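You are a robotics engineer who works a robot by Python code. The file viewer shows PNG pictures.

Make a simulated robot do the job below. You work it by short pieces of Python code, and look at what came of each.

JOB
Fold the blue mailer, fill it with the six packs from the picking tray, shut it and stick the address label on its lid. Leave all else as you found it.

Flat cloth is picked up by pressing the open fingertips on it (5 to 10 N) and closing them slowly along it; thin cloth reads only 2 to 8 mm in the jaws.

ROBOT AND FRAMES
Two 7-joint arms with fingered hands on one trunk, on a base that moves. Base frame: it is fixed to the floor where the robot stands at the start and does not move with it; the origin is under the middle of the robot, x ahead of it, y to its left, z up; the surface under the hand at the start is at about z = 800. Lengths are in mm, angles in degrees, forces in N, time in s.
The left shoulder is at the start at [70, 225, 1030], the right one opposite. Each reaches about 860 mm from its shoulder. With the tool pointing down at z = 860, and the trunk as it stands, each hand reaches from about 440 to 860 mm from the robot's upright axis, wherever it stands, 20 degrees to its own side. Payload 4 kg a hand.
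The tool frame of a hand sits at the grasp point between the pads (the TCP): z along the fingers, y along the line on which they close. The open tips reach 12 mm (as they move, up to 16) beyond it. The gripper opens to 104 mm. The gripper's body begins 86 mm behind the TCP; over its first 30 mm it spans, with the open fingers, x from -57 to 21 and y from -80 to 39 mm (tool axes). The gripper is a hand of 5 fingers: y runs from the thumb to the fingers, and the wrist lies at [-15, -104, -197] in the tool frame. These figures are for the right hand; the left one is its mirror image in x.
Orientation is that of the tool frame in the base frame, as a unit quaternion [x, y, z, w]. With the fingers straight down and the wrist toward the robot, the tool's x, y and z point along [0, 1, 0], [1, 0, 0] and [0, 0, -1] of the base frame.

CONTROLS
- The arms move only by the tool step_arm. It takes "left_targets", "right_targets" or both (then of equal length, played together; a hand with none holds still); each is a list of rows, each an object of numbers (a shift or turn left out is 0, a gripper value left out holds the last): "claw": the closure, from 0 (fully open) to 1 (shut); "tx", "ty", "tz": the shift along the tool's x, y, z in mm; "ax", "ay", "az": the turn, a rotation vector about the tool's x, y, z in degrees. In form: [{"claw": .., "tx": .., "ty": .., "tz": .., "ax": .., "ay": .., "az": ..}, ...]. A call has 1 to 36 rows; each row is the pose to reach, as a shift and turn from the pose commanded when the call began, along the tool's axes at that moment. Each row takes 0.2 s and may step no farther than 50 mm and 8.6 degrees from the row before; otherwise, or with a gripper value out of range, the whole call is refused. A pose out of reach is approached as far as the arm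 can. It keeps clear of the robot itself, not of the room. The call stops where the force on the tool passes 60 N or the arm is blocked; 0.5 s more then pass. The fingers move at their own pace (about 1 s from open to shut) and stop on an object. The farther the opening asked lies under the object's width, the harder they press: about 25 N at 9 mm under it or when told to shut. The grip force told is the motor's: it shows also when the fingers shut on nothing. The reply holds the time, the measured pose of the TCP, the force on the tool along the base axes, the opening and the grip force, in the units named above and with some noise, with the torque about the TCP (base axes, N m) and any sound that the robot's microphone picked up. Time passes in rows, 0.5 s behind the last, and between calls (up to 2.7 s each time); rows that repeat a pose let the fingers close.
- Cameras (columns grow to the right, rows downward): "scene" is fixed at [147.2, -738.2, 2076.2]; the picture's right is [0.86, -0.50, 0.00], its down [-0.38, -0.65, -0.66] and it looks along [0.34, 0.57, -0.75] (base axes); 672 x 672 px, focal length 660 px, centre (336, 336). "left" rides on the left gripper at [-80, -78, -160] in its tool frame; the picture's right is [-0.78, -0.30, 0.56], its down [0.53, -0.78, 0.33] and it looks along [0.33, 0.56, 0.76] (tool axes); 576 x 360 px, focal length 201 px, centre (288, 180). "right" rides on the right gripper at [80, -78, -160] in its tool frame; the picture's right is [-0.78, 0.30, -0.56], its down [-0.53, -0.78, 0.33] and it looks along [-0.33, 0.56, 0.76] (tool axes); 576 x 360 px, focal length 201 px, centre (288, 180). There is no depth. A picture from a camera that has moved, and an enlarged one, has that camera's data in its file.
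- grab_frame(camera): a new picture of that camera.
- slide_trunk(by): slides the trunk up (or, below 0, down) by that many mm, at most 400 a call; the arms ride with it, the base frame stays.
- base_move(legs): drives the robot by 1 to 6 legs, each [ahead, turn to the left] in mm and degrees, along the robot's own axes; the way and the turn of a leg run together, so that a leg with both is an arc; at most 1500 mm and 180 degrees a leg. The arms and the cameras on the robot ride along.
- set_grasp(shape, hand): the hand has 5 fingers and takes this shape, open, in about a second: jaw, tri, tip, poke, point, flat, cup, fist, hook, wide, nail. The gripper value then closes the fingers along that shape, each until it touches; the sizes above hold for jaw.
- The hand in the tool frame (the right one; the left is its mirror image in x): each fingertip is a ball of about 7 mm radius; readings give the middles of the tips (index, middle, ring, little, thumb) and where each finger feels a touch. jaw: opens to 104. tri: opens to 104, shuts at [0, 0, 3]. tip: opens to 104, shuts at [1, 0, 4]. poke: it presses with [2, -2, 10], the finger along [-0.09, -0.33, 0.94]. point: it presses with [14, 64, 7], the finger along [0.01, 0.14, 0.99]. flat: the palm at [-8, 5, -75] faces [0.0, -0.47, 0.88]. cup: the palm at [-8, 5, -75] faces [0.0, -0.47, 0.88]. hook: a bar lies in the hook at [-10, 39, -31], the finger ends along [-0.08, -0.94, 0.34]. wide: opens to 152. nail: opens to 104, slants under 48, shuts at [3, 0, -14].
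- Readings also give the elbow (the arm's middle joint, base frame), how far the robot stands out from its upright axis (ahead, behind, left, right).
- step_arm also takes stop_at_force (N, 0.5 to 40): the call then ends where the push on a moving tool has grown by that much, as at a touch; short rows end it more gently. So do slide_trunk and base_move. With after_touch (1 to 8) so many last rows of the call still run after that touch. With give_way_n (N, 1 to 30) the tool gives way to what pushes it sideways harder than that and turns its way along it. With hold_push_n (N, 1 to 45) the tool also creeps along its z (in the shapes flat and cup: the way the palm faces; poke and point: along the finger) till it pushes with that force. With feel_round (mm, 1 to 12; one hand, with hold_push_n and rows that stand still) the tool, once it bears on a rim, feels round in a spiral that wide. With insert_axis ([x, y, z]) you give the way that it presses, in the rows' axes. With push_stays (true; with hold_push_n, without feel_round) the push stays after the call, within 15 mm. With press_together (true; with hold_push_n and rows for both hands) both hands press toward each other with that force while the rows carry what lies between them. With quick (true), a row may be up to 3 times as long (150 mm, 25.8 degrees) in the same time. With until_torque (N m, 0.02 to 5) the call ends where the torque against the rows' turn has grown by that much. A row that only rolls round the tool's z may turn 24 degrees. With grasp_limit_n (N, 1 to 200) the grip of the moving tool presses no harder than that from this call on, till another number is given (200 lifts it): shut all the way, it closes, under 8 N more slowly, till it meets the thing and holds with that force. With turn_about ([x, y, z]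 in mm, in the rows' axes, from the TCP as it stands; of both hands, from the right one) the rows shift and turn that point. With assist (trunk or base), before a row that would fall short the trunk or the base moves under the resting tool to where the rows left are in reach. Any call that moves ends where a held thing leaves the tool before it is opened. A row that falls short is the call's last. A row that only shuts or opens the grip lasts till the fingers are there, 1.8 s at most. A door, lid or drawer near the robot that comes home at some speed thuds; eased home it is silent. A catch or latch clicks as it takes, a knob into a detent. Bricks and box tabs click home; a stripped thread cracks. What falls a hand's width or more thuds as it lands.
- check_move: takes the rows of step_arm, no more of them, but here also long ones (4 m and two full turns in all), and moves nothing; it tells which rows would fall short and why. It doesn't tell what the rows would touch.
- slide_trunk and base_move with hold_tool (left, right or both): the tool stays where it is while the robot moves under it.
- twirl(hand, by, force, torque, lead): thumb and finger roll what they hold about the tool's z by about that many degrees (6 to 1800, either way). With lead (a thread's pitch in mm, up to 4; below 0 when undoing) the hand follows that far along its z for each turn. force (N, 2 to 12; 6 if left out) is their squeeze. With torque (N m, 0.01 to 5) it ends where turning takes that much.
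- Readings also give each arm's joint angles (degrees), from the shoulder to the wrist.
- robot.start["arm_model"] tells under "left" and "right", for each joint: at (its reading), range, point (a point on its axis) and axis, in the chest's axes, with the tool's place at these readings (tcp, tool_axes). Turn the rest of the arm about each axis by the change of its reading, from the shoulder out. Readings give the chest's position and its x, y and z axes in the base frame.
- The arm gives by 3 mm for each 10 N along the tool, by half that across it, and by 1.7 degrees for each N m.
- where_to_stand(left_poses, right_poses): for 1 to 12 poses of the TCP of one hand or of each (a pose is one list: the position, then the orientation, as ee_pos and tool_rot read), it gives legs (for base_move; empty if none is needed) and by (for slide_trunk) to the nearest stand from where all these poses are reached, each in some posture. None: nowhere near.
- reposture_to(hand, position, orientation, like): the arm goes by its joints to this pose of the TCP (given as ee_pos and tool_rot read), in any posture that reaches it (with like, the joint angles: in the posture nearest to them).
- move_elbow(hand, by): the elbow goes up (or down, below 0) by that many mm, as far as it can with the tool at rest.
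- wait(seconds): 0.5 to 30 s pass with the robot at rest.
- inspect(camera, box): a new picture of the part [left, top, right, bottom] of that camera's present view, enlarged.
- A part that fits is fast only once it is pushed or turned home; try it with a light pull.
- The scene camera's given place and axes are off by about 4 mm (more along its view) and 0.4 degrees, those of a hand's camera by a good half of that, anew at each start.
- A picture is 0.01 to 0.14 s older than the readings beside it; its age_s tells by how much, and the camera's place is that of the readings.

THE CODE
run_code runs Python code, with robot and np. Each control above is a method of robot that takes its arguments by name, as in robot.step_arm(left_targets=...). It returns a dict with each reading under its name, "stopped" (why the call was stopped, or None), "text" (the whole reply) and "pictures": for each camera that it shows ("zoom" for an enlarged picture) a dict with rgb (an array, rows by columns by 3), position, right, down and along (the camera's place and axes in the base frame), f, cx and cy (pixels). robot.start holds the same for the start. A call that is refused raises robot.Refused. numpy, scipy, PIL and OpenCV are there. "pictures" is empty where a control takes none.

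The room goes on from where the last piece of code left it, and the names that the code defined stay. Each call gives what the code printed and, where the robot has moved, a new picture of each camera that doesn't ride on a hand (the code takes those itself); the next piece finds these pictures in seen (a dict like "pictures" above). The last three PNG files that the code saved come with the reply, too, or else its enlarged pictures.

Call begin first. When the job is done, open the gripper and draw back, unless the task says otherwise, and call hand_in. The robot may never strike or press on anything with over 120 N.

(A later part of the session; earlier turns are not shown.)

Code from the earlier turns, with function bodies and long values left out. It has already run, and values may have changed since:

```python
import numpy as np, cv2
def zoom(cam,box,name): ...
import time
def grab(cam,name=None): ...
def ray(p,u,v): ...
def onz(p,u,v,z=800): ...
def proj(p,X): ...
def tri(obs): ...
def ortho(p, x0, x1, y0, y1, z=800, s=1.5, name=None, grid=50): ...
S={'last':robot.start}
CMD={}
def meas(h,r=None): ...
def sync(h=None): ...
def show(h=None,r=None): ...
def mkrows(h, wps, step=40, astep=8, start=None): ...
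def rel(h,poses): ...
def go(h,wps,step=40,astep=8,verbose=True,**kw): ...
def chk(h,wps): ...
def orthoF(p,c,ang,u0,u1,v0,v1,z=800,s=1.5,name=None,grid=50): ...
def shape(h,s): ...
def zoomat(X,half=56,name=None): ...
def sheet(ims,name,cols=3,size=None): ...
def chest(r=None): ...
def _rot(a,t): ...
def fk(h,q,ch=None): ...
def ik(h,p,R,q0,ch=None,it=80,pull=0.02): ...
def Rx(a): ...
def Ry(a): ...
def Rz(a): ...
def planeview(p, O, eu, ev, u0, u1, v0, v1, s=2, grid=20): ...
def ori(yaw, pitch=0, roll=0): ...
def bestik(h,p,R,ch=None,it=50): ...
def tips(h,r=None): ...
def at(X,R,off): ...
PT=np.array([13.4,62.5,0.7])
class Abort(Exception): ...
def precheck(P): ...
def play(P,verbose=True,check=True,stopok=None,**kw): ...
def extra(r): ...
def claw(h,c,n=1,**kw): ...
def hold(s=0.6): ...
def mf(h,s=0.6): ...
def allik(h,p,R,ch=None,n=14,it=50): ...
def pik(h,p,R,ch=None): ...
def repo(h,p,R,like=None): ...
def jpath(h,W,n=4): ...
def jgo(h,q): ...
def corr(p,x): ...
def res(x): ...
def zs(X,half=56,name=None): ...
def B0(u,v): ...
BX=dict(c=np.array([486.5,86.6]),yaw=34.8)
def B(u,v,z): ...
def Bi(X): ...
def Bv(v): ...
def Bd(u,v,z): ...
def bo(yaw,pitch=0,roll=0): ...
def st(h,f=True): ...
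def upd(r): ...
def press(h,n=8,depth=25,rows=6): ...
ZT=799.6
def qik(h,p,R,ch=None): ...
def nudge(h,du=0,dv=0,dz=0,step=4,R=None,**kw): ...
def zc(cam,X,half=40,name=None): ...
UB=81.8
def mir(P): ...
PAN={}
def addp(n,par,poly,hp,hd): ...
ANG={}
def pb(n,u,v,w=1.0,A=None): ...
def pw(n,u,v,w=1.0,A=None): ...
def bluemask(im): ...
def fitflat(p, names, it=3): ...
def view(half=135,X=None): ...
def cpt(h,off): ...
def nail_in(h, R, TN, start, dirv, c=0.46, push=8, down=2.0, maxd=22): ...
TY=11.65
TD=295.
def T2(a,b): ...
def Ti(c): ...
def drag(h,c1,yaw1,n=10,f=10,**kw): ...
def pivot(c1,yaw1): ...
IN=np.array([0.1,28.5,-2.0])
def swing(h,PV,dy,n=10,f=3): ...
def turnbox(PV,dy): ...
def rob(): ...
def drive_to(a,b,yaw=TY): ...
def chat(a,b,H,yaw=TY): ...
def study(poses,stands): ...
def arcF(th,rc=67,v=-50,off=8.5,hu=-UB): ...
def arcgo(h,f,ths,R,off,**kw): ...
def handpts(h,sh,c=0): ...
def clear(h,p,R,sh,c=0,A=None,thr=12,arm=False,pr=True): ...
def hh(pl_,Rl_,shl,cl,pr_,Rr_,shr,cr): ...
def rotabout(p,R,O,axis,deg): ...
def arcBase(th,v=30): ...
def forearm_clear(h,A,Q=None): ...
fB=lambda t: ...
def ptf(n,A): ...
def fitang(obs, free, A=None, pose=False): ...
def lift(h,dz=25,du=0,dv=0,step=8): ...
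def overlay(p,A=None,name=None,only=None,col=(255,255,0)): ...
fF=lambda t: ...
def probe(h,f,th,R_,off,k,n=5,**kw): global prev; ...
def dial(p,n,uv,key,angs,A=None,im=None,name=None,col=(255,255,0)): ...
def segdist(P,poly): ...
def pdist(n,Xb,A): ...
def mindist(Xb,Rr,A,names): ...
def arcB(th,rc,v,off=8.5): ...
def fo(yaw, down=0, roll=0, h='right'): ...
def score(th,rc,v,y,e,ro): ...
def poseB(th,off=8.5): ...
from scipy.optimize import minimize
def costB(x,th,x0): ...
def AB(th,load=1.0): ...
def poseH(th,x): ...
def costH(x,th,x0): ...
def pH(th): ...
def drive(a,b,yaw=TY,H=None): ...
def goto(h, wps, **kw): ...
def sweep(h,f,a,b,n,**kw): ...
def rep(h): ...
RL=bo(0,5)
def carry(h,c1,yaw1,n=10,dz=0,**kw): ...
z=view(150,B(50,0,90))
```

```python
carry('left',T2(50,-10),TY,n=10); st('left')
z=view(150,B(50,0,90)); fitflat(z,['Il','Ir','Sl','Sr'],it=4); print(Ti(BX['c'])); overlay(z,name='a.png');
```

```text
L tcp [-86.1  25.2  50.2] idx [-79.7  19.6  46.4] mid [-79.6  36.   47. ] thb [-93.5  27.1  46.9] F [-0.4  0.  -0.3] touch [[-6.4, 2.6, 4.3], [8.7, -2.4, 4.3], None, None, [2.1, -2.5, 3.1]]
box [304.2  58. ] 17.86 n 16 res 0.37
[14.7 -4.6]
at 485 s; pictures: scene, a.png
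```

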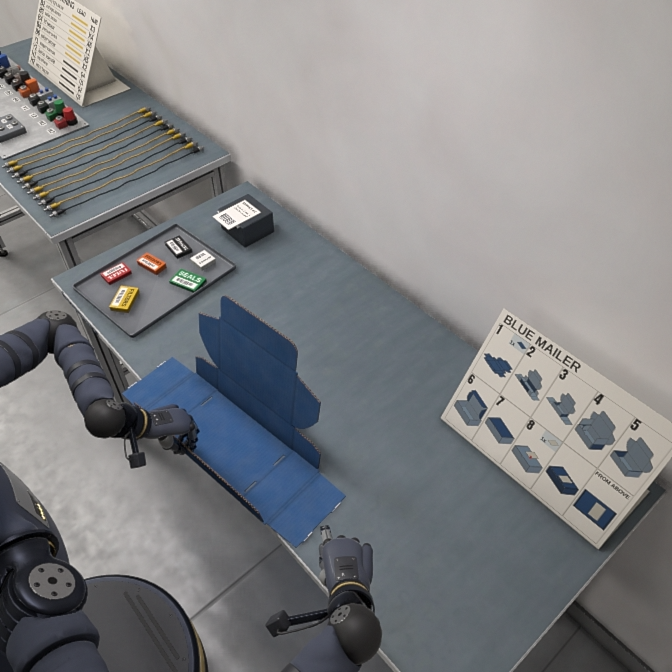

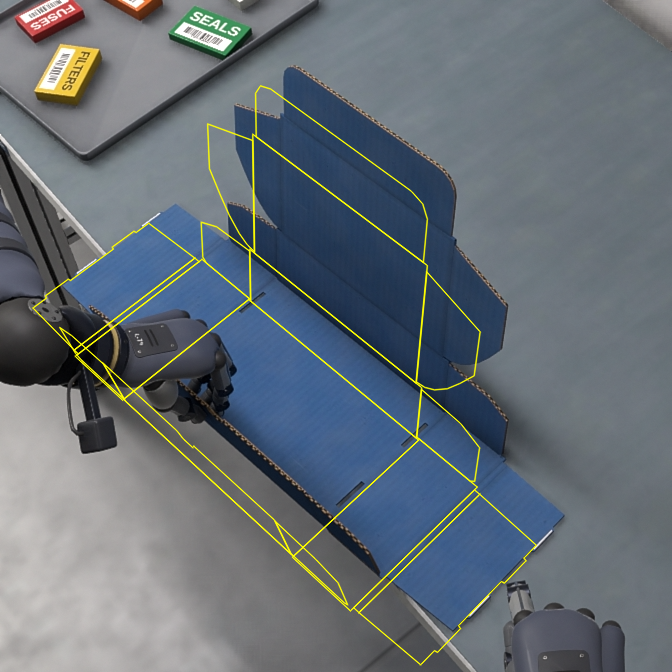

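```python
def silh(p,A,s=0.5):
    m=np.zeros((int(p['rgb'].shape[0]*s),int(p['rgb'].shape[1]*s)),np.uint8)
    for n,q in PAN.items():
        R_,t=ptf(n,A); Xb=np.c_[q['poly'],np.ones(len(q['poly']))]@R_.T+t
        X=Rz(BX['yaw']).apply(Xb)+np.r_[BX['c'],ZT]
        cv2.fillPoly(m,[np.round((proj(p,X)*s-0.5)*16).astype(np.int32)],255,cv2.LINE_AA,4)
    return m.astype(np.float32)/255
def fitsil(p,free=(),pose=True,s=0.5):
    im=cv2.resize(p['rgb'],None,fx=s,fy=s,interpolation=cv2.INTER_AREA).astype(np.float32); br=im.mean(-1); b=(im[...,2]-im[...,0])/(br+10)
    blue=np.clip((b-0.38)/0.2,0,1); bg=np.clip((0.3-b)/0.1,0,1)*np.clip((br-70)/15,0,1)
    c0=BX['c'].copy();y0=BX['yaw'];A=dict(ANG)
    def f(x):
        if pose: BX['c']=c0+x[:2];BX['yaw']=y0+x[2]/3
        for k,n in enumerate(free): A[n]=ANG.get(n,0)+x[3*pose+k]
        m=silh(p,A,s); return float((m*bg).sum()+((1-m)*blue).sum())
    N=3*pose+len(free); x=np.zeros(N)
    for sz in [12,3]:
        r_=minimize(f,x,method='Nelder-Mead',options=dict(maxfev=120*N,xatol=0.2,fatol=0.5,initial_simplex=x+np.vstack([np.zeros(N),np.eye(N)*sz]))); x=r_.x
    f(x)
    for n in free: ANG[n]=round(float(A[n]),1)
    print('fit',BX['c'],round(BX['yaw'],2),'table',Ti(BX['c']),{n:ANG[n] for n in free},round(r_.fun))
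BX['c']=np.array([340.,65]);BX['yaw']=17.5
fitsil(z); fitflat(z,['Il','Ir','Sl','Sr'],it=3)
R=bo(40,0)
clear('right',at(B(-55,-110,30),R,PT),R,'point',thr=25); clear('right',at(B(-85,-110,30),R,PT),R,'point',thr=25)
for y,pi in [(60,0),(80,0),(80,15),(90,25)]:
    R=bo(y,pi); print(y,pi,qik('right',at(B(-60,-110,40),R,PT),R),end=' '); clear('right',at(B(-73,-110,45),R,PT),R,'point',thr=15)
```

```text
fit [339.7  70.9] 18.35 table [52.   0.8] {} 1446
box [341.2  69.6] 18.2 n 49 res 0.24
[('base', 'idxD', 20.5), ('F', 'thbD', -3.0), ('EFr', 'midM', -8.3), ('Sr', 'idxD', 24.6), ('table', 'idxD', 22.5)]
[('base', 'idxD', 20.7), ('F', 'idxD', -7.8), ('EFr', 'ringP', -8.7), ('Sr', 'idxD', 24.7), ('table', 'idxD', 22.5)]
60 0 ([50, 57, -59, 117, 80, -60, -18], np.float64(0.0)) [('F', 'idxM', 3.4), ('EFr', 'thbD', -4.4)]
80 0 ([54, 50, -59, 104, 94, -70, -45], np.float64(0.0)) [('F', 'idxD', 4.1), ('EFr', 'thbP', -7.0)]
80 15 ([44, 53, -52, 99, 108, -62, -62], np.float64(0.0)) [('F', 'idxD', 4.1), ('EFr', 'thbP', -9.7)]
90 25 ([41, 45, -46, 85, 118, -74, -80], np.float64(0.0)) [('F', 'idxD', 4.1), ('EFr', 'thenar', -2.0)]
at 485 s; pictures: none, as the robot has not moved
```

```python
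shape('right','nail')
R=bo(10,-7)
clear('right',at(B(92,-255,0),R,IN),R,'nail',0.55,thr=20,arm=True); print(hh(*meas('left'),'jaw',1,at(B(50,-255,0),R,IN),R,'nail',0.55))
goto('right',[(at(B(60,-300,100),R,IN),R,0.5),(at(B(92,-255,12),R,IN),R,0.5)])
go('right',[(CMD['right'][0]-[0,0,20],None)],step=1.5,stop_at_force=2,verbose=False); st('right')
PV=meas('left')[0][:2]
swing('right',PV,-8.0,n=8,f=2.5); turnbox(PV,-6.3); st('right')
z=view(150,B(50,0,90)); fitsil(z); fitflat(z,['Il','Ir','Sl','Sr'],it=3); print(Ti(BX['c'])); overlay(z,name='a.png');
```

```text
[('Ir', 'thbD', 9.3), ('table', 'idxD', 4.3)]
(175.1, 'palm', 'cam')
  !! off right [ 4.8 -1.8 -0.1] 0.4
R tcp [  64.2 -256.9    0.9] idx [  98. -251.    8.] mid [  67.9 -264.3   48.4] thb [  32.3 -263.2   17. ] F [-0.8 -0.3  1.8] touch [[4.2, 30.7, -2.2], None, None, None, None]
R tcp [  55.7 -261.1    0.5] idx [  89.7 -256.     7.8] mid [  59.  -268.5   48.1] thb [  23.6 -266.7   16.4] F [0.7 0.1 1.4] touch [[3.1, 31.0, -4.0], None, None, None, None]
fit [337.3  62.9] 13.9 table [48.  -6.5] {} 3053
box [338.6  62.3] 13.61 n 20 res 0.09
[49.3 -7.4]
at 497 s; pictures: scene, a.png
```

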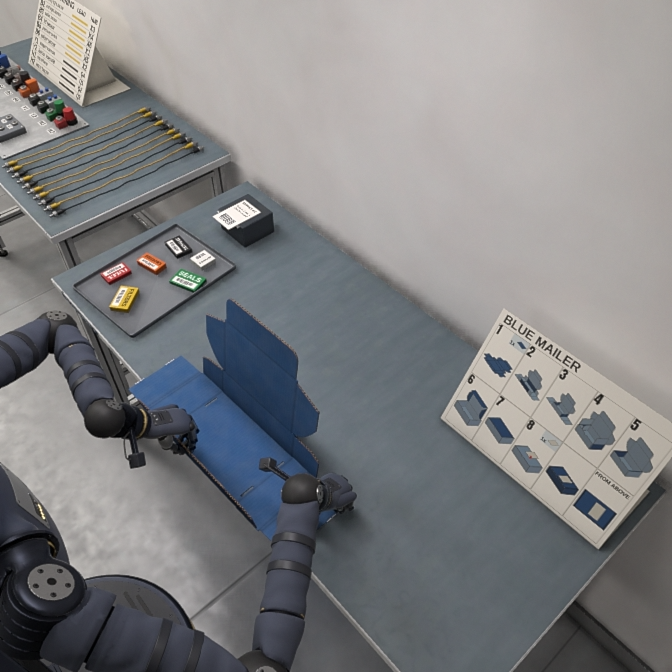

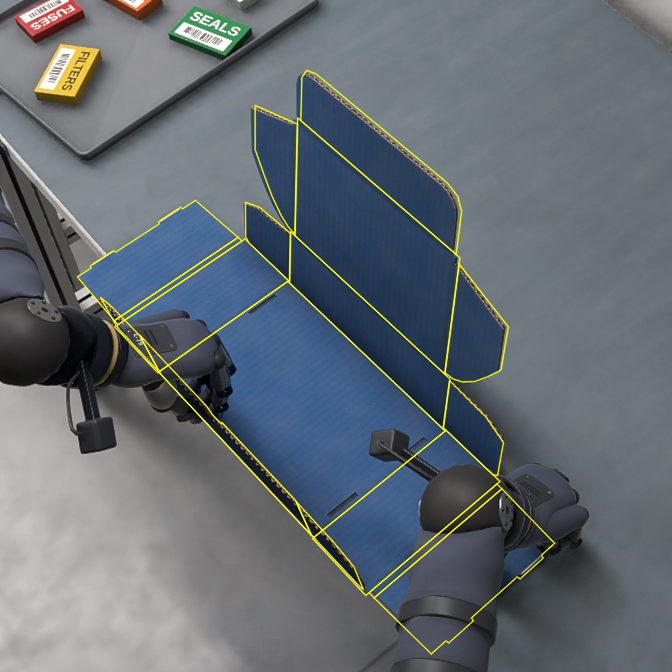

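```python
swing('right',PV,-2.5,n=4,f=2.5); turnbox(PV,-2.3)
claw('left',0.55,4,stopok=True); sync('left')
lift('right',20,du=6); goto('right',[(B(20,-340,120),bo(50,10))])
goto('left',[(CMD['left'][0]+[0,0,80],None),(B(-40,45,150),bo(-40)),(B(-5,45,130),bo(-90),0.5)])
z=view(150,B(50,0,90)); fitsil(z,['B']); fitflat(z,['Il','Ir','Sl','Sr'],it=3); print(Ti(BX['c']))
clear('left',B(-5,40,13),bo(-90),'jaw',0.5,{'EFl':90,'EBl':90},thr=30,arm=True)
goto('left',[(B(-5,40,24),bo(-90),0.5)]); press('left',20)
z=view(150,B(50,0,90)); overlay(z,name='a.png');
```

```text
fit [339.9  58.4] 11.14 table [ 49.7 -11.4] {'B': 83.2} 1286
box [338.9  58.9] 11.29 n 28 res 0.24
[ 48.8 -10.7]
[('base', 'idxD', -0.5), ('table', 'idxD', 1.5)]
L tcp [-4.9 37.4 14.8] idx [-11.3   4.3  11.4] mid [ 6.5  3.8 11.2] thb [-5.5 72.2 12.1] F [-1.5  1.1 20. ] touch [[-9.9, 35.2, 11.6], [7.5, 32.4, 12.4], None, None, [-3.5, -37.3, 12.8]]
at 513 s; pictures: scene, a.png
```

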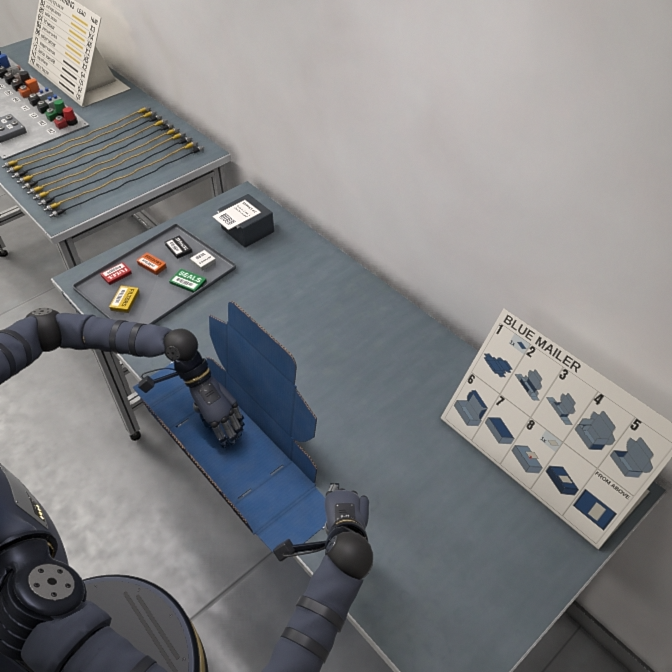

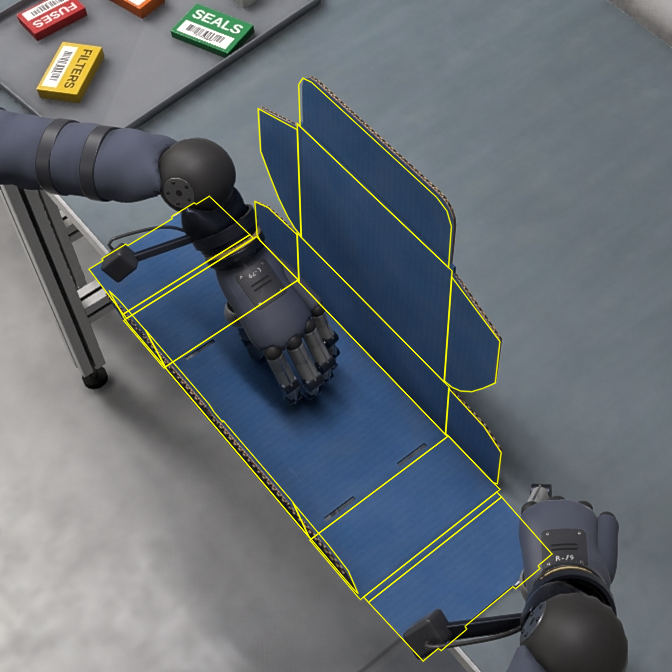

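```python
def otherpts(h):
    o='left' if h=='right' else 'right'; sh=S['last'][o+'_shape']; c=np.clip(1-S['last'][o+'_gripper_width']/104,0,1)
    P,Rr,N=handpts(o,sh,c); p,R_=meas(o); X=p+R_.apply(P); w=X[N.index('wrist')]; e=np.array(S['last'][o+'_elbow'])
    return np.vstack([X,[w+(e-w)*t for t in np.linspace(0,1,7)]]),np.r_[Rr,[45]*7]
def planpath(h,sh,c,off,contact,ts,fn,x0,pref=None,need=8,pw_=0.004,pr=True,names=None,table=True):
    P,Rr,N=handpts(h,sh,c); mk=np.array([n not in contact for n in N]); OX,OR=otherpts(h)
    nd=np.array([need+14 if n in('wrist','cam','camarm') else need for n in N])
    def pose(t,x):
        X,A=fn(t); R_=bo(*x); return at(X,R_,off),R_,A
    def dist(t,x):
        p,R_,A=pose(t,x); X=p+R_.apply(P); Xb=Bi(X)
        a=(X[:,:2]@Rz(TY).apply([1,0,0])[:2])-TD
        d=np.where(a>0,Xb[:,2],np.hypot(a,np.maximum(Xb[:,2],0)))-Rr
        for n in names or PAN: d=np.minimum(d,pdist(n,Xb,A)-Rr)
        dh=(np.linalg.norm(X[:,None]-OX[None],axis=2)-Rr[:,None]-OR[None]).min()
        return d,dh
    def cost(x,t,xp):
        d,dh=dist(t,x); pf=pref(t) if callable(pref) else (pref if pref is not None else x0)
        return (np.maximum(0,nd-d)[mk]**2).max()+3*max(0,-d[~mk].min()-0.7)**2+max(0,25-dh)**2*0.5+((x-xp)**2).sum()*0.006+((x-pf)**2).sum()*pw_
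    x=np.array(x0,float);K=[]
    for t in ts:
        s=minimize(cost,x,args=(t,x.copy()),method='Nelder-Mead',options=dict(maxfev=150,xatol=1,fatol=0.1,initial_simplex=x+np.vstack([np.zeros(3),np.eye(3)*12]))); x=s.x; K.append(np.r_[t,x])
        d,dh=dist(t,x); i=np.where(mk)[0][d[mk].argmin()]
        if pr: print(t,x,'min',N[i],round(d[i],1),'contact',round(d[~mk].min(),1),'hand',round(dh),qik(h,*pose(t,x)[:2]))
    K=np.array(K);K=K[K[:,0].argsort()]
    return lambda t:pose(t,[np.interp(t,K[:,0],K[:,i]) for i in (1,2,3)])
ANG['B']=83
def earfn(n,r_=60,z_=36,**A0):
    s=1 if n[-1]=='l' else -1; su=1 if n[1]=='B' else -1
    def fn(t):
        A=dict(ANG,**A0); A[n]=t; return pw(n,su*(UB+z_),s*(123+r_),-7,A),A
    return fn
t=time.time()
pEB=planpath('right','point',0,PT,['idxD'],[0,25,50,75,100,122],earfn('EBr',B=85),[95,20,0])
pEF=planpath('right','point',0,PT,['idxD'],[0,25,50,75,100,122],earfn('EFr',EBr=92,F=87),[60,15,0])
print(time.time()-t)
```

```text
0 [112.4  26.3  19.5] min idxM 6.6 contact -0.5 hand 173 ([75, 11, -58, 3, 107, -114, -110], np.float64(103.9))
25 [107.5  25.6  14.1] min idxM 7.8 contact -0.5 hand 160 ([73, 13, -56, 3, 108, -114, -111], np.float64(51.9))
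50 [102.5  23.3   8.3] min idxM 8.2 contact -0.5 hand 140 ([65, 22, -52, 25, 112, -105, -101], np.float64(0.0))
75 [99.2 21.8  4.8] min idxM 8.2 contact -0.5 hand 116 ([56, 32, -49, 53, 114, -92, -88], np.float64(0.0))
100 [95.3 23.8  1.6] min idxM 7.8 contact -0.5 hand 90 ([49, 35, -44, 65, 113, -84, -83], np.float64(0.0))
122 [89.6 27.2 -5. ] min idxM 7.5 contact -0.5 hand 70 ([39, 37, -38, 77, 110, -71, -80], np.float64(0.0))
0 [ 46.2  26.5 -16.5] min idxM 6.6 contact -0.5 hand 177 ([19, 86, -68, 137, -41, -26, 85], np.float64(0.0))
25 [ 49.8  25.1 -12. ] min idxM 7.7 contact -0.5 hand 163 ([-7, 79, -30, 131, 15, -11, 32], np.float64(0.0))
50 [53.9 22.  -7.4] min idxM 8.0 contact -0.5 hand 143 ([25, 77, -54, 124, 69, -15, -15], np.float64(0.0))
75 [56.9 20.9 -3.9] min idxM 7.8 contact -0.5 hand 118 ([30, 70, -53, 119, 86, -24, -29], np.float64(0.0))
100 [61.5 22.3  2.3] min idxM 7.5 contact -0.5 hand 92 ([28, 62, -47, 111, 100, -36, -44], np.float64(0.0))
122 [67.5 23.6 10.4] min idxM 7.3 contact -0.5 hand 73 ([29, 52, -41, 102, 108, -52, -52], np.float64(0.0))
2.2987077236175537
at 513 s; pictures: none, as the robot has not moved
```

```python
def shoulder(h):
    cp,cR=chest(); return cp+cR@np.array([70,225 if h=='left' else -225,0])
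def planpath(h,sh,c,off,contact,ts,fn,x0,pref=None,need=8,pw_=0.004,pr=True,names=None,rmax=585):
    P,Rr,N=handpts(h,sh,c); mk=np.array([n not in contact for n in N]); OX,OR=otherpts(h); SH=shoulder(h); iw=N.index('wrist')
    nd=np.array([need+14 if n in('wrist','cam','camarm') else need for n in N])
    def pose(t,x):
        X,A=fn(t); R_=bo(*x); return at(X,R_,off),R_,A
    def dist(t,x):
        p,R_,A=pose(t,x); X=p+R_.apply(P); Xb=Bi(X)
        a=(X[:,:2]@Rz(TY).apply([1,0,0])[:2])-TD
        d=np.where(a>0,Xb[:,2],np.hypot(a,np.maximum(Xb[:,2],0)))-Rr
        for n in names or PAN: d=np.minimum(d,pdist(n,Xb,A)-Rr)
        dh=(np.linalg.norm(X[:,None]-OX[None],axis=2)-Rr[:,None]-OR[None]).min()
        return d,dh,np.linalg.norm(X[iw]-SH)
    def cost(x,t,xp):
        d,dh,rw=dist(t,x); pf=pref(t) if callable(pref) else (pref if pref is not None else x0)
        return (np.maximum(0,nd-d)[mk]**2).max()+3*max(0,-d[~mk].min()-0.7)**2+max(0,25-dh)**2*0.5+((x-xp)**2).sum()*0.006+((x-pf)**2).sum()*pw_+max(0,rw-rmax)**2*0.1+max(0,300-rw)**2*0.1
    x=np.array(x0,float);K=[]
    for t in ts:
        s=minimize(cost,x,args=(t,x.copy()),method='Nelder-Mead',options=dict(maxfev=150,xatol=1,fatol=0.1,initial_simplex=x+np.vstack([np.zeros(3),np.eye(3)*12]))); x=s.x; K.append(np.r_[t,x])
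        d,dh,rw=dist(t,x); i=np.where(mk)[0][d[mk].argmin()]
        if pr: print(t,x,'min',N[i],round(d[i],1),'contact',round(d[~mk].min(),1),'hand',round(dh),qik(h,*pose(t,x)[:2])[0],round(rw))
    K=np.array(K);K=K[K[:,0].argsort()]
    return lambda t:pose(t,[np.interp(t,K[:,0],K[:,i]) for i in (1,2,3)])
pEB=planpath('right','point',0,PT,['idxD','idxM'],[-14,10,35,60,90,122],earfn('EBr',r_=63,B=85),[85,15,0])
pEF=planpath('right','point',0,PT,['idxD','idxM'],[-14,10,35,60,90,122],earfn('EFr',EBr=92,F=87),[70,15,0])
```

```text
-14 [ 73.6 -11.8  11.5] min idxP 4.9 contact -0.5 hand 179 [72, 32, -65, 54, 95, -86, -52] 589
10 [79.5 -0.9 10.2] min idxP 7.9 contact -0.5 hand 171 [65, 37, -59, 59, 102, -85, -62] 577
35 [82.   5.6  5.8] min idxP 11.4 contact -0.5 hand 155 [57, 42, -53, 70, 104, -80, -65] 547
60 [82.9  9.3  3.5] min idxP 15.5 contact -0.5 hand 132 [52, 45, -50, 78, 105, -76, -64] 521
90 [83.4 11.3  2.4] min palm 17.2 contact -0.5 hand 100 [49, 45, -49, 84, 104, -72, -61] 503
122 [80.7 14.1 -2.5] min palm 8.1 contact -0.5 hand 67 [46, 44, -49, 91, 100, -62, -57] 479
-14 [ 62.1  20.2 -14.2] min idxP 7.8 contact -0.5 hand 180 [18, 88, -55, 131, 66, -6, -21] 300
10 [65.3 17.8 -8.6] min idxP 11.0 contact -0.5 hand 173 [21, 81, -48, 123, 106, -23, -55] 342
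35 [66.8 16.4 -5.6] min idxP 15.3 contact -0.5 hand 156 [25, 74, -45, 117, 104, -35, -53] 371
60 [68.5 15.8 -3.4] min idxP 18.4 contact -0.5 hand 134 [30, 67, -46, 112, 102, -43, -50] 393
90 [69.  15.6 -1.9] min idxP 19.4 contact -0.5 hand 103 [35, 61, -48, 110, 98, -45, -45] 402
122 [68.8 15.2 -0.9] min idxP 14.9 contact -0.5 hand 73 [38, 58, -52, 112, 91, -45, -37] 392
at 513 s; pictures: none, as the robot has not moved
```

```python
shape('right','point')
p0,R0,_=pEB(-14)
goto('right',[(p0+Bd(-10,-60,50),R0),(p0,R0)]); rep('right')
sweep('right',pEB,-14,60,10); rep('right')
sweep('right',pEB,60,122,9); rep('right'); hold(7); rep('right')
a=overlay(view(75,B(20,-120,40)),{'EBr':120,'B':85},only=['EBr','B'])
sweep('right',pEB,122,70,10); rep('right')
b=overlay(view(75,B(20,-120,40)),{'EBr':90,'B':85},only=['EBr','B'])
sheet([a,b],'a.png',2); overlay(grab('left'),{'EBr':90,'B':85},only=['EBr','B','F'],name='b.png');
```

```text
r [ 103.6 -244.7   47.6] F [0.2 0.1 0.2] |F| 0.2 [] | other [-2.3  0.3 18.9] [-4.5 36.2 15.6]
r [  41.9 -226.3   29.1] F [ 0.7 -0.4  0.6] |F| 1.0 [0] | other [-0.8 -0.2 18.7] [-5.4 37.2 15.7]
r [  31.6 -160.    27.7] F [-0.1 -0.9  0. ] |F| 0.9 [0] | other [ 0.9 -0.1 19.6] [-3.9 36.6 17. ]
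r [  31.7 -160.5   27.5] F [ 0.  -0.2  0.3] |F| 0.3 [0] | other [ 0.  -0.9 19.8] [-4.  36.1 17. ]
r [  34.2 -214.9   30.8] F [-0.2  0.3  0.1] |F| 0.4 [] | other [ 0.6 -0.4 19.4] [-3.9 35.9 16.7]
at 535 s; pictures: scene, a.png, b.png
```

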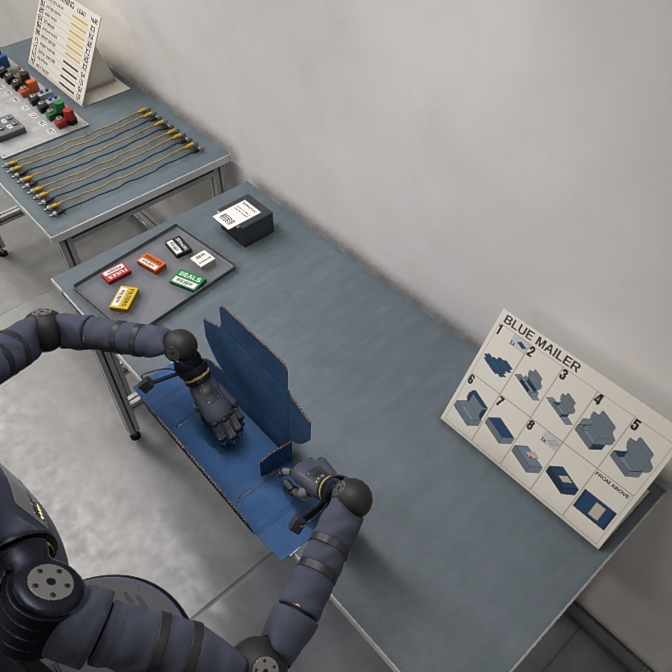

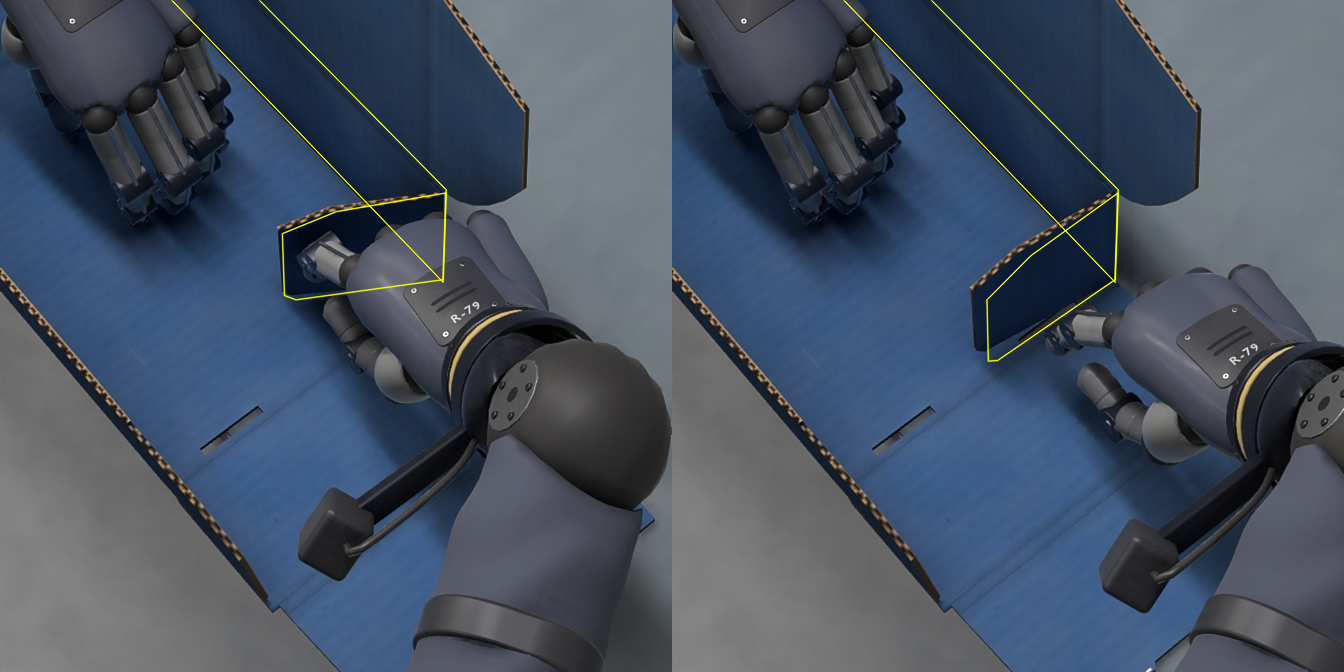

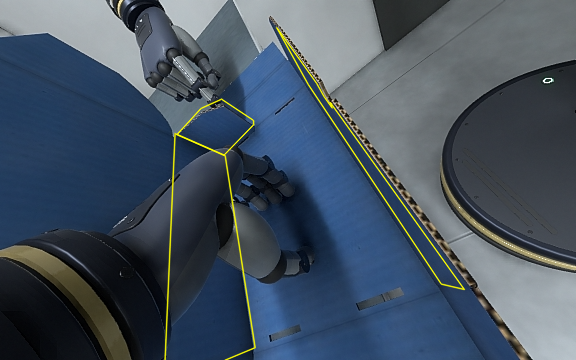

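```python
ANG['EBr']=98; ANG['B']=87
sync('right'); goto('right',[(CMD['right'][0]+Bd(-10,-90,20),None)])
z=view(60,B(-40,-120,40)); d=dial(z,'F',(-158.6,-123),'F',range(60,121,10)); d=dial(z,'B',(159.1,-123),'B',range(70,101,10),im=d); d=dial(z,'EBr',(141,-200.5),'EBr',range(70,121,10),im=d,name='a.png')
```

```text
at 537 s; pictures: scene, a.png
```

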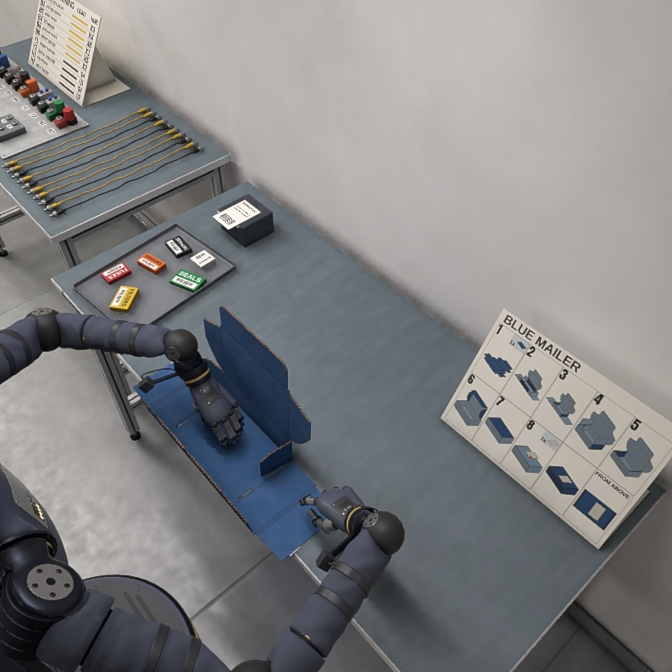

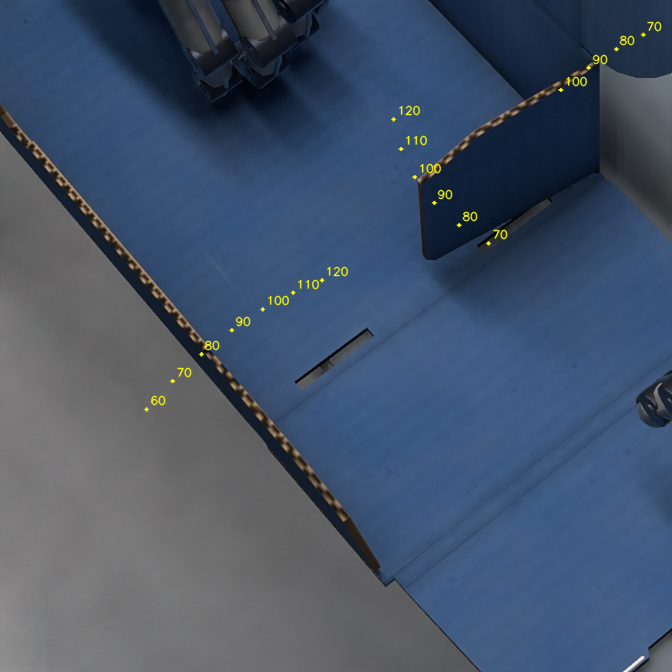

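```python
ANG['F']=81.5; ANG['B']=87.5
def ffn(t):
    A=dict(ANG,F=t); return pw('F',-UB-62,-85,-7,A),A
pF=planpath('right','point',0,PT,['idxD','idxM'],[65,85,105,121],ffn,[40,20,0])
clear('left',*meas('left'),'jaw',0.5,{'F':121},thr=25)
p0,R0,_=pF(65)
goto('right',[(B(-60,-330,110),None),(p0+Bd(-15,-50,70),R0),(p0,R0)]); rep('right')
sweep('right',pF,65,120,9); rep('right'); hold(8); rep('right')
z1=view(60,B(-40,-120,40)); a=dial(z1,'F',(-158.6,-123),'F',range(80,131,10))
sweep('right',pF,120,68,12); rep('right')
z=view(60,B(-40,-120,40)); d=dial(z,'EFr',(-153,-175),'F',range(70,121,10)); sheet([a,d],'a.png',2)
```

```text
65 [40.1 42.6  5.3] min litP 7.8 contact -0.5 hand 114 [-4, 66, -47, 132, 105, 15, -61] 299
85 [41.2 41.4  3.8] min litP 8.7 contact -0.5 hand 100 [17, 70, -67, 132, 114, 20, -64] 299
105 [42.3 35.7  4. ] min ringP 8.6 contact -0.5 hand 85 [-10, 53, -24, 131, 45, -20, -1] 300
121 [42.5 29.8  3.1] min ringP 11.7 contact -0.5 hand 74 [3, 58, -34, 131, 37, -25, 15] 301
[('base', 'idxD', 1.4), ('F', 'thenar', 20.1), ('table', 'idxD', 3.4)]
r [-141.5 -123.    12.4] F [ 0.1  0.4 -0.1] |F| 0.4 [] | other [ 0.3  0.8 20.3] [-4.5 36.7 15.5]
r [ -89.3 -130.7   28. ] F [-3.5  0.2  0.4] |F| 3.6 [0] | other [ 1.2 -1.5 19.9] [-4.4 36.3 15.6]
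r [ -89.  -130.6   28.1] F [-1.7 -0.5  1.8] |F| 2.5 [0] | other [ 0.4 -0.1 20.4] [-4.5 36.9 15.6]
r [-139.9 -124.4   12.8] F [-0.3  0.  -0.1] |F| 0.3 [] | other [ 0.1 -0.3 20.5] [-4.6 37.  15.5]
at 556 s; pictures: scene, a.png
```

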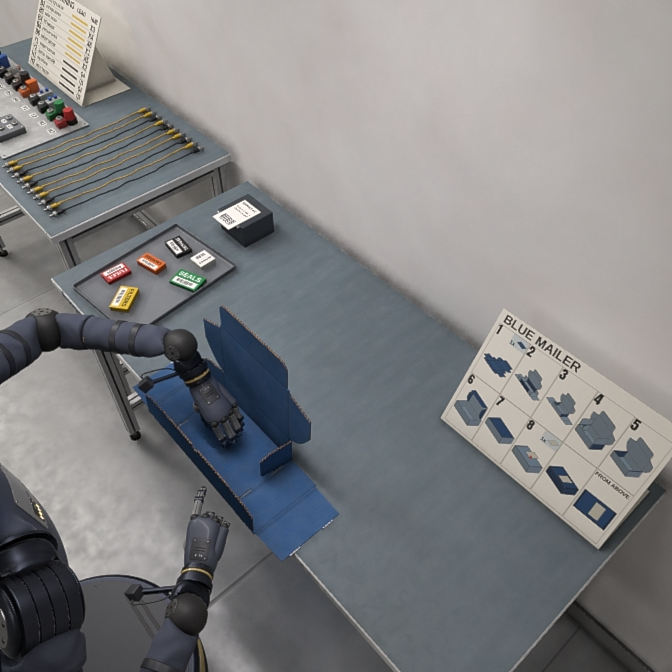

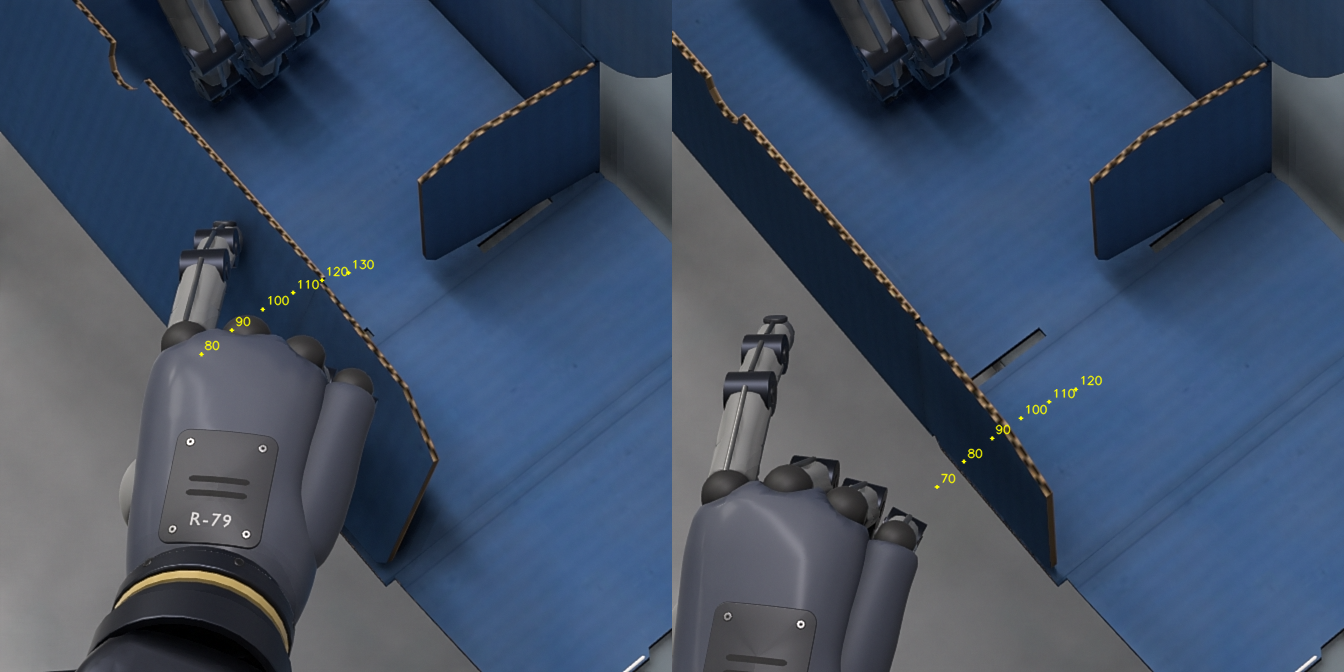

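```python
ANG['F']=94.5
def ffn2(t):
    A=dict(ANG,F=min(t,94.5)); return pw('F',-UB-68,-90,9,dict(A,F=t)),A
pF2=planpath('right','point',0,PT,['idxD','idxM'],[108,95,86],ffn2,[45,0,0])
p0,R0,_=pF2(108)
goto('right',[(CMD['right'][0]+Bd(-10,0,80),None),(p0+[0,0,45],R0),(p0,R0)])
sweep('right',pF2,108,86.5,8); rep('right'); sweep('right',pF2,86.5,100,3)
go('right',[(CMD['right'][0]+[0,0,45],None)],verbose=False)
ANG['F']=87
pEF=planpath('right','point',0,PT,['idxD','idxM'],[-16,10,35,60,90,118],earfn('EFr',z_=30),[70,15,0])
p0,R0,_=pEF(-16)
goto('right',[(p0+Bd(-5,0,100),R0)])
z=view(60,B(-40,-120,40)); a=dial(z,'F',(-158.6,-123),'F',range(70,111,10))
goto('right',[(p0,R0)])
sweep('right',pEF,-16,60,10); rep('right')
sweep('right',pEF,60,116,9); rep('right'); hold(6)
sweep('right',pEF,116,70,10); rep('right')
sync('right'); goto('right',[(CMD['right'][0]+Bd(0,-100,20),None)])
z=view(60,B(-40,-120,40)); d=dial(z,'F',(-158.6,-123),'F',range(70,111,10)); d=dial(z,'EFr',(-141,-200.5),'EFr',range(70,121,10),im=d); sheet([a,d],'a.png',2)
```

```text
108 [43.7 -6.5  2.6] min thbD 7.9 contact 12.5 hand 78 [39, 45, -41, 129, 59, -86, 18] 314
95 [ 48.4 -11.    8.1] min midP 16.6 contact -0.9 hand 86 [46, 47, -46, 125, 71, -85, 16] 332
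86 [48.  -7.6  5.6] min midP 16.8 contact -0.7 hand 93 [40, 48, -42, 130, 66, -84, 16] 307
Traceback (most recent call last):
  File "code88", line 6, in <module>
    goto('right',[(CMD['right'][0]+Bd(-10,0,80),None),(p0+[0,0,45],R0),(p0,R0)])
    ~~~~^^^^^^^^^^^^^^^^^^^^^^^^^^^^^^^^^^^^^^^^^^^^^^^^^^^^^^^^^^^^^^^^^^^^^^^^
  File "code62", line 3, in goto
    kw.setdefault('verbose',False); r=go(h,wps,**kw); tgt=CMD[h]
                                      ~~^^^^^^^^^^^^
  File "code5", line 70, in go
    return play({h:mkrows(h,wps,step,astep)},verbose=verbose,**kw)
  File "code15", line 14, in play
    if not ok: raise Abort('precheck: '+t)
               ^^^^^^^^^^^^^^^^^^^^^^^^^^^
Abort: precheck: right hand would fall short: row 3, 4, 5, 6, 7, 8, 9, 10 (row 3: joint 4 at its end (1 is at the shoulder); short by 9.0 mm and 0.0 degrees; another posture of the arm reaches the last pose; with assist the robot looks for a place from which the rows are in reach)
right fingertips at the last pose, as now bent (base frame): [[303.0, -39.0, 863.0], [289.0, -105.0, 928.0], [301.0, -115.0, 932.0], [311.0, -122.0, 936.0], [285.0, -60.0, 894.0]]
at 556 s; pictures: scene
```

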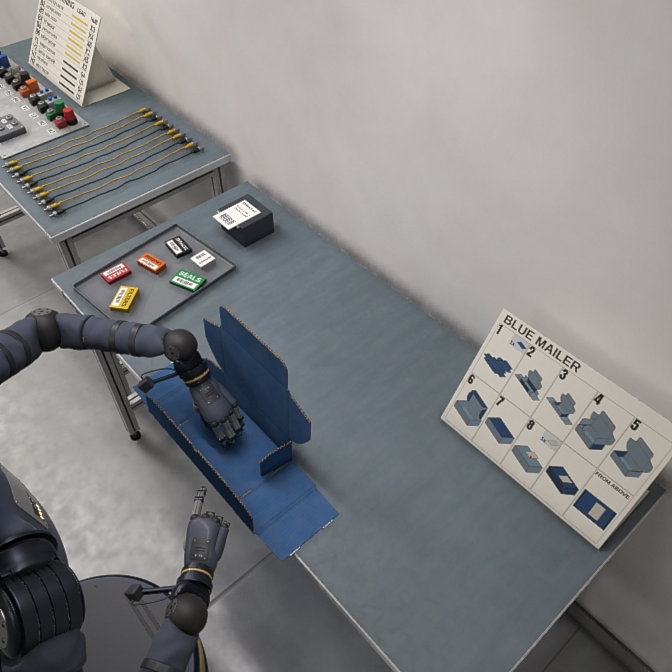

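```python
r=upd(robot.base_move(legs=[[-60,0]],hold_tool='both')); print(r['stopped']); sync('right'); st('left')
pF2=planpath('right','point',0,PT,['idxD','idxM'],[108,95,86],ffn2,[50,0,0],pr=False)
p0,R0,_=pF2(108)
goto('right',[(CMD['right'][0]+Bd(-5,0,85),None),(p0+[0,0,45],R0),(p0,R0)])
sweep('right',pF2,108,86.5,8); rep('right'); sweep('right',pF2,86.5,100,3)
go('right',[(CMD['right'][0]+[0,0,45],None)],verbose=False)
ANG['F']=87
pEF=planpath('right','point',0,PT,['idxD','idxM'],[-16,10,35,60,90,118],earfn('EFr',z_=30),[70,15,0])
p0,R0,_=pEF(-16)
goto('right',[(p0+Bd(-5,0,100),R0)])
z=view(60,B(-40,-120,40)); a=dial(z,'F',(-158.6,-123),'F',range(70,111,10))
goto('right',[(p0,R0)])
sweep('right',pEF,-16,60,10); rep('right')
sweep('right',pEF,60,116,9); rep('right'); hold(6)
sweep('right',pEF,116,70,10); rep('right')
sync('right'); goto('right',[(CMD['right'][0]+Bd(0,-100,20),None)])
z=view(60,B(-40,-120,40)); d=dial(z,'F',(-158.6,-123),'F',range(70,111,10)); d=dial(z,'EFr',(-141,-200.5),'EFr',range(70,121,10),im=d); sheet([a,d],'a.png',2)
```

```text
None
L tcp [-3.7 36.5 15.7] idx [-9.5  2.9 11. ] mid [ 6.9  4.1 11.8] thb [-4.5 70.  12.4] F [ 1.2 -0.2 19.6] touch [[-9.6, 36.4, 11.1], [8.4, 31.3, 11.7], None, None, [-4.4, -38.0, 12.4]]
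r [-102.4 -147.7   75.4] F [0.3 0.  0. ] |F| 0.3 [0] | other [-0.   0.9 19.8] [-4.5 36.4 16.3]
-16 [ 59.9  22.3 -14.3] min idxP 7.7 contact -0.5 hand 180 [-11, 55, -6, 122, 78, -38, -46] 344
10 [63.8 18.7 -8.7] min idxP 11.1 contact -0.5 hand 172 [4, 50, -9, 112, 85, -55, -51] 390
35 [66.3 17.5 -5.4] min idxP 15.6 contact -0.5 hand 156 [15, 47, -15, 104, 87, -62, -53] 426
60 [68.1 16.3 -3.7] min idxP 18.7 contact -0.5 hand 133 [23, 43, -20, 99, 87, -66, -52] 448
90 [69.  15.3 -2.4] min idxP 19.2 contact -0.5 hand 103 [28, 40, -25, 96, 84, -67, -49] 458
118 [69.5 15.1 -1.1] min idxP 15.9 contact -0.5 hand 76 [30, 38, -28, 97, 82, -67, -46] 455
r [ -44.6 -221.2   18.6] F [ 0.1 -0.6 -0.3] |F| 0.7 [0] | other [ 0.6  2.3 20. ] [-5.  37.3 14.6]
r [ -33.8 -163.5   19. ] F [ 0.2 -0.8 -0.2] |F| 0.9 [0] | other [ 1.2  1.4 19.5] [-5.  36.9 14.6]
r [ -39.5 -211.8   18.9] F [0.1 0.1 0.1] |F| 0.2 [] | other [-0.4 -0.3 19.9] [-5.5 35.8 15.5]
at 587 s; pictures: scene, a.png
```

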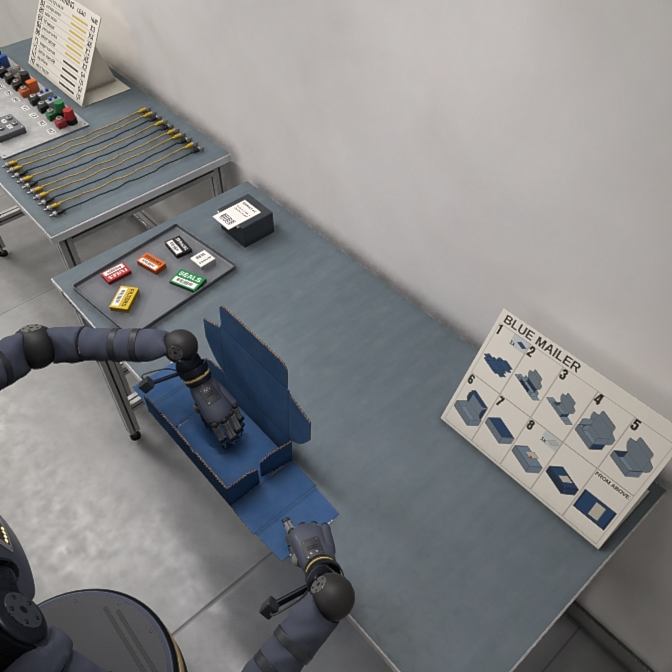

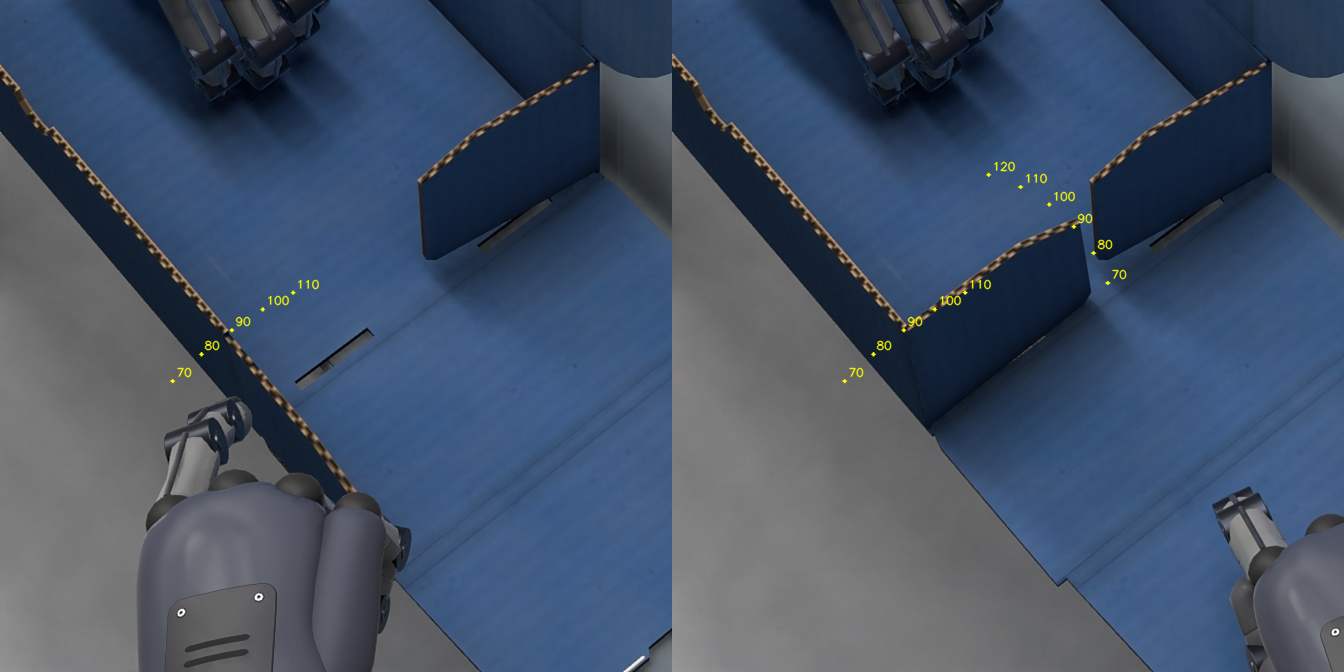

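```python
ANG['EFr']=91; ANG['F']=90.5
def ebin(t):
    A=dict(ANG,EBr=min(t,98)); return pw('EBr',UB+58,-(123+60),9,dict(A,EBr=t)),A
pE=planpath('right','point',0,PT,['idxD','idxM'],[115,98,88],ebin,[70,-10,0])
p0,R0,_=pE(115)
goto('right',[(CMD['right'][0]+[0,0,90],None),(p0+[0,0,50],R0),(p0,R0)])
sweep('right',pE,115,88,7); rep('right'); sweep('right',pE,88,105,3)
go('right',[(CMD['right'][0]+[0,0,60],None),(B(-20,-260,170),bo(70,0))],verbose=False)
shape('right','jaw'); claw('right',0.5,2)
z=view(60,B(0,-120,40)); d=dial(z,'EBr',(141,-200.5),'EBr',range(70,121,10),name='a.png')
lift('left',40); goto('left',[(B(-10,80,150),bo(-85)),(B(-30,260,170),bo(-70))])
shape('left','point')
ANG['EBr']=90
clear('right',B(-5,-40,13),bo(90),'jaw',0.5,thr=30,arm=True); print(qik('right',B(-5,-40,13),bo(90)))
```

```text
115 [67.  -6.1 -5. ] min palm 8.0 contact 11.8 hand 62 [58, 33, -51, 87, 72, -78, -29] 491
98 [ 67.9 -25.4  -9.3] min palm 8.5 contact -1.0 hand 76 [74, 30, -69, 84, 72, -88, -24] 504
88 [ 67.9 -25.4  -9.3] min palm 10.5 contact -0.8 hand 85 [74, 31, -69, 85, 72, -88, -25] 501
r [  14.8 -173.3   90.2] F [ 0.4  0.1 -0.2] |F| 0.4 [] | other [ 0.3  0.6 19.8] [-4.7 36.6 15.5]
  !! off left [ -1.1   2.3 -13.5] 0.8
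[('base', 'idxD', -0.5), ('EFr', 'thenar', 29.0), ('table', 'idxD', 1.5)]
([56, 20, -54, 76, 81, -77, -50], np.float64(0.0))
at 604 s; pictures: scene, a.png
```

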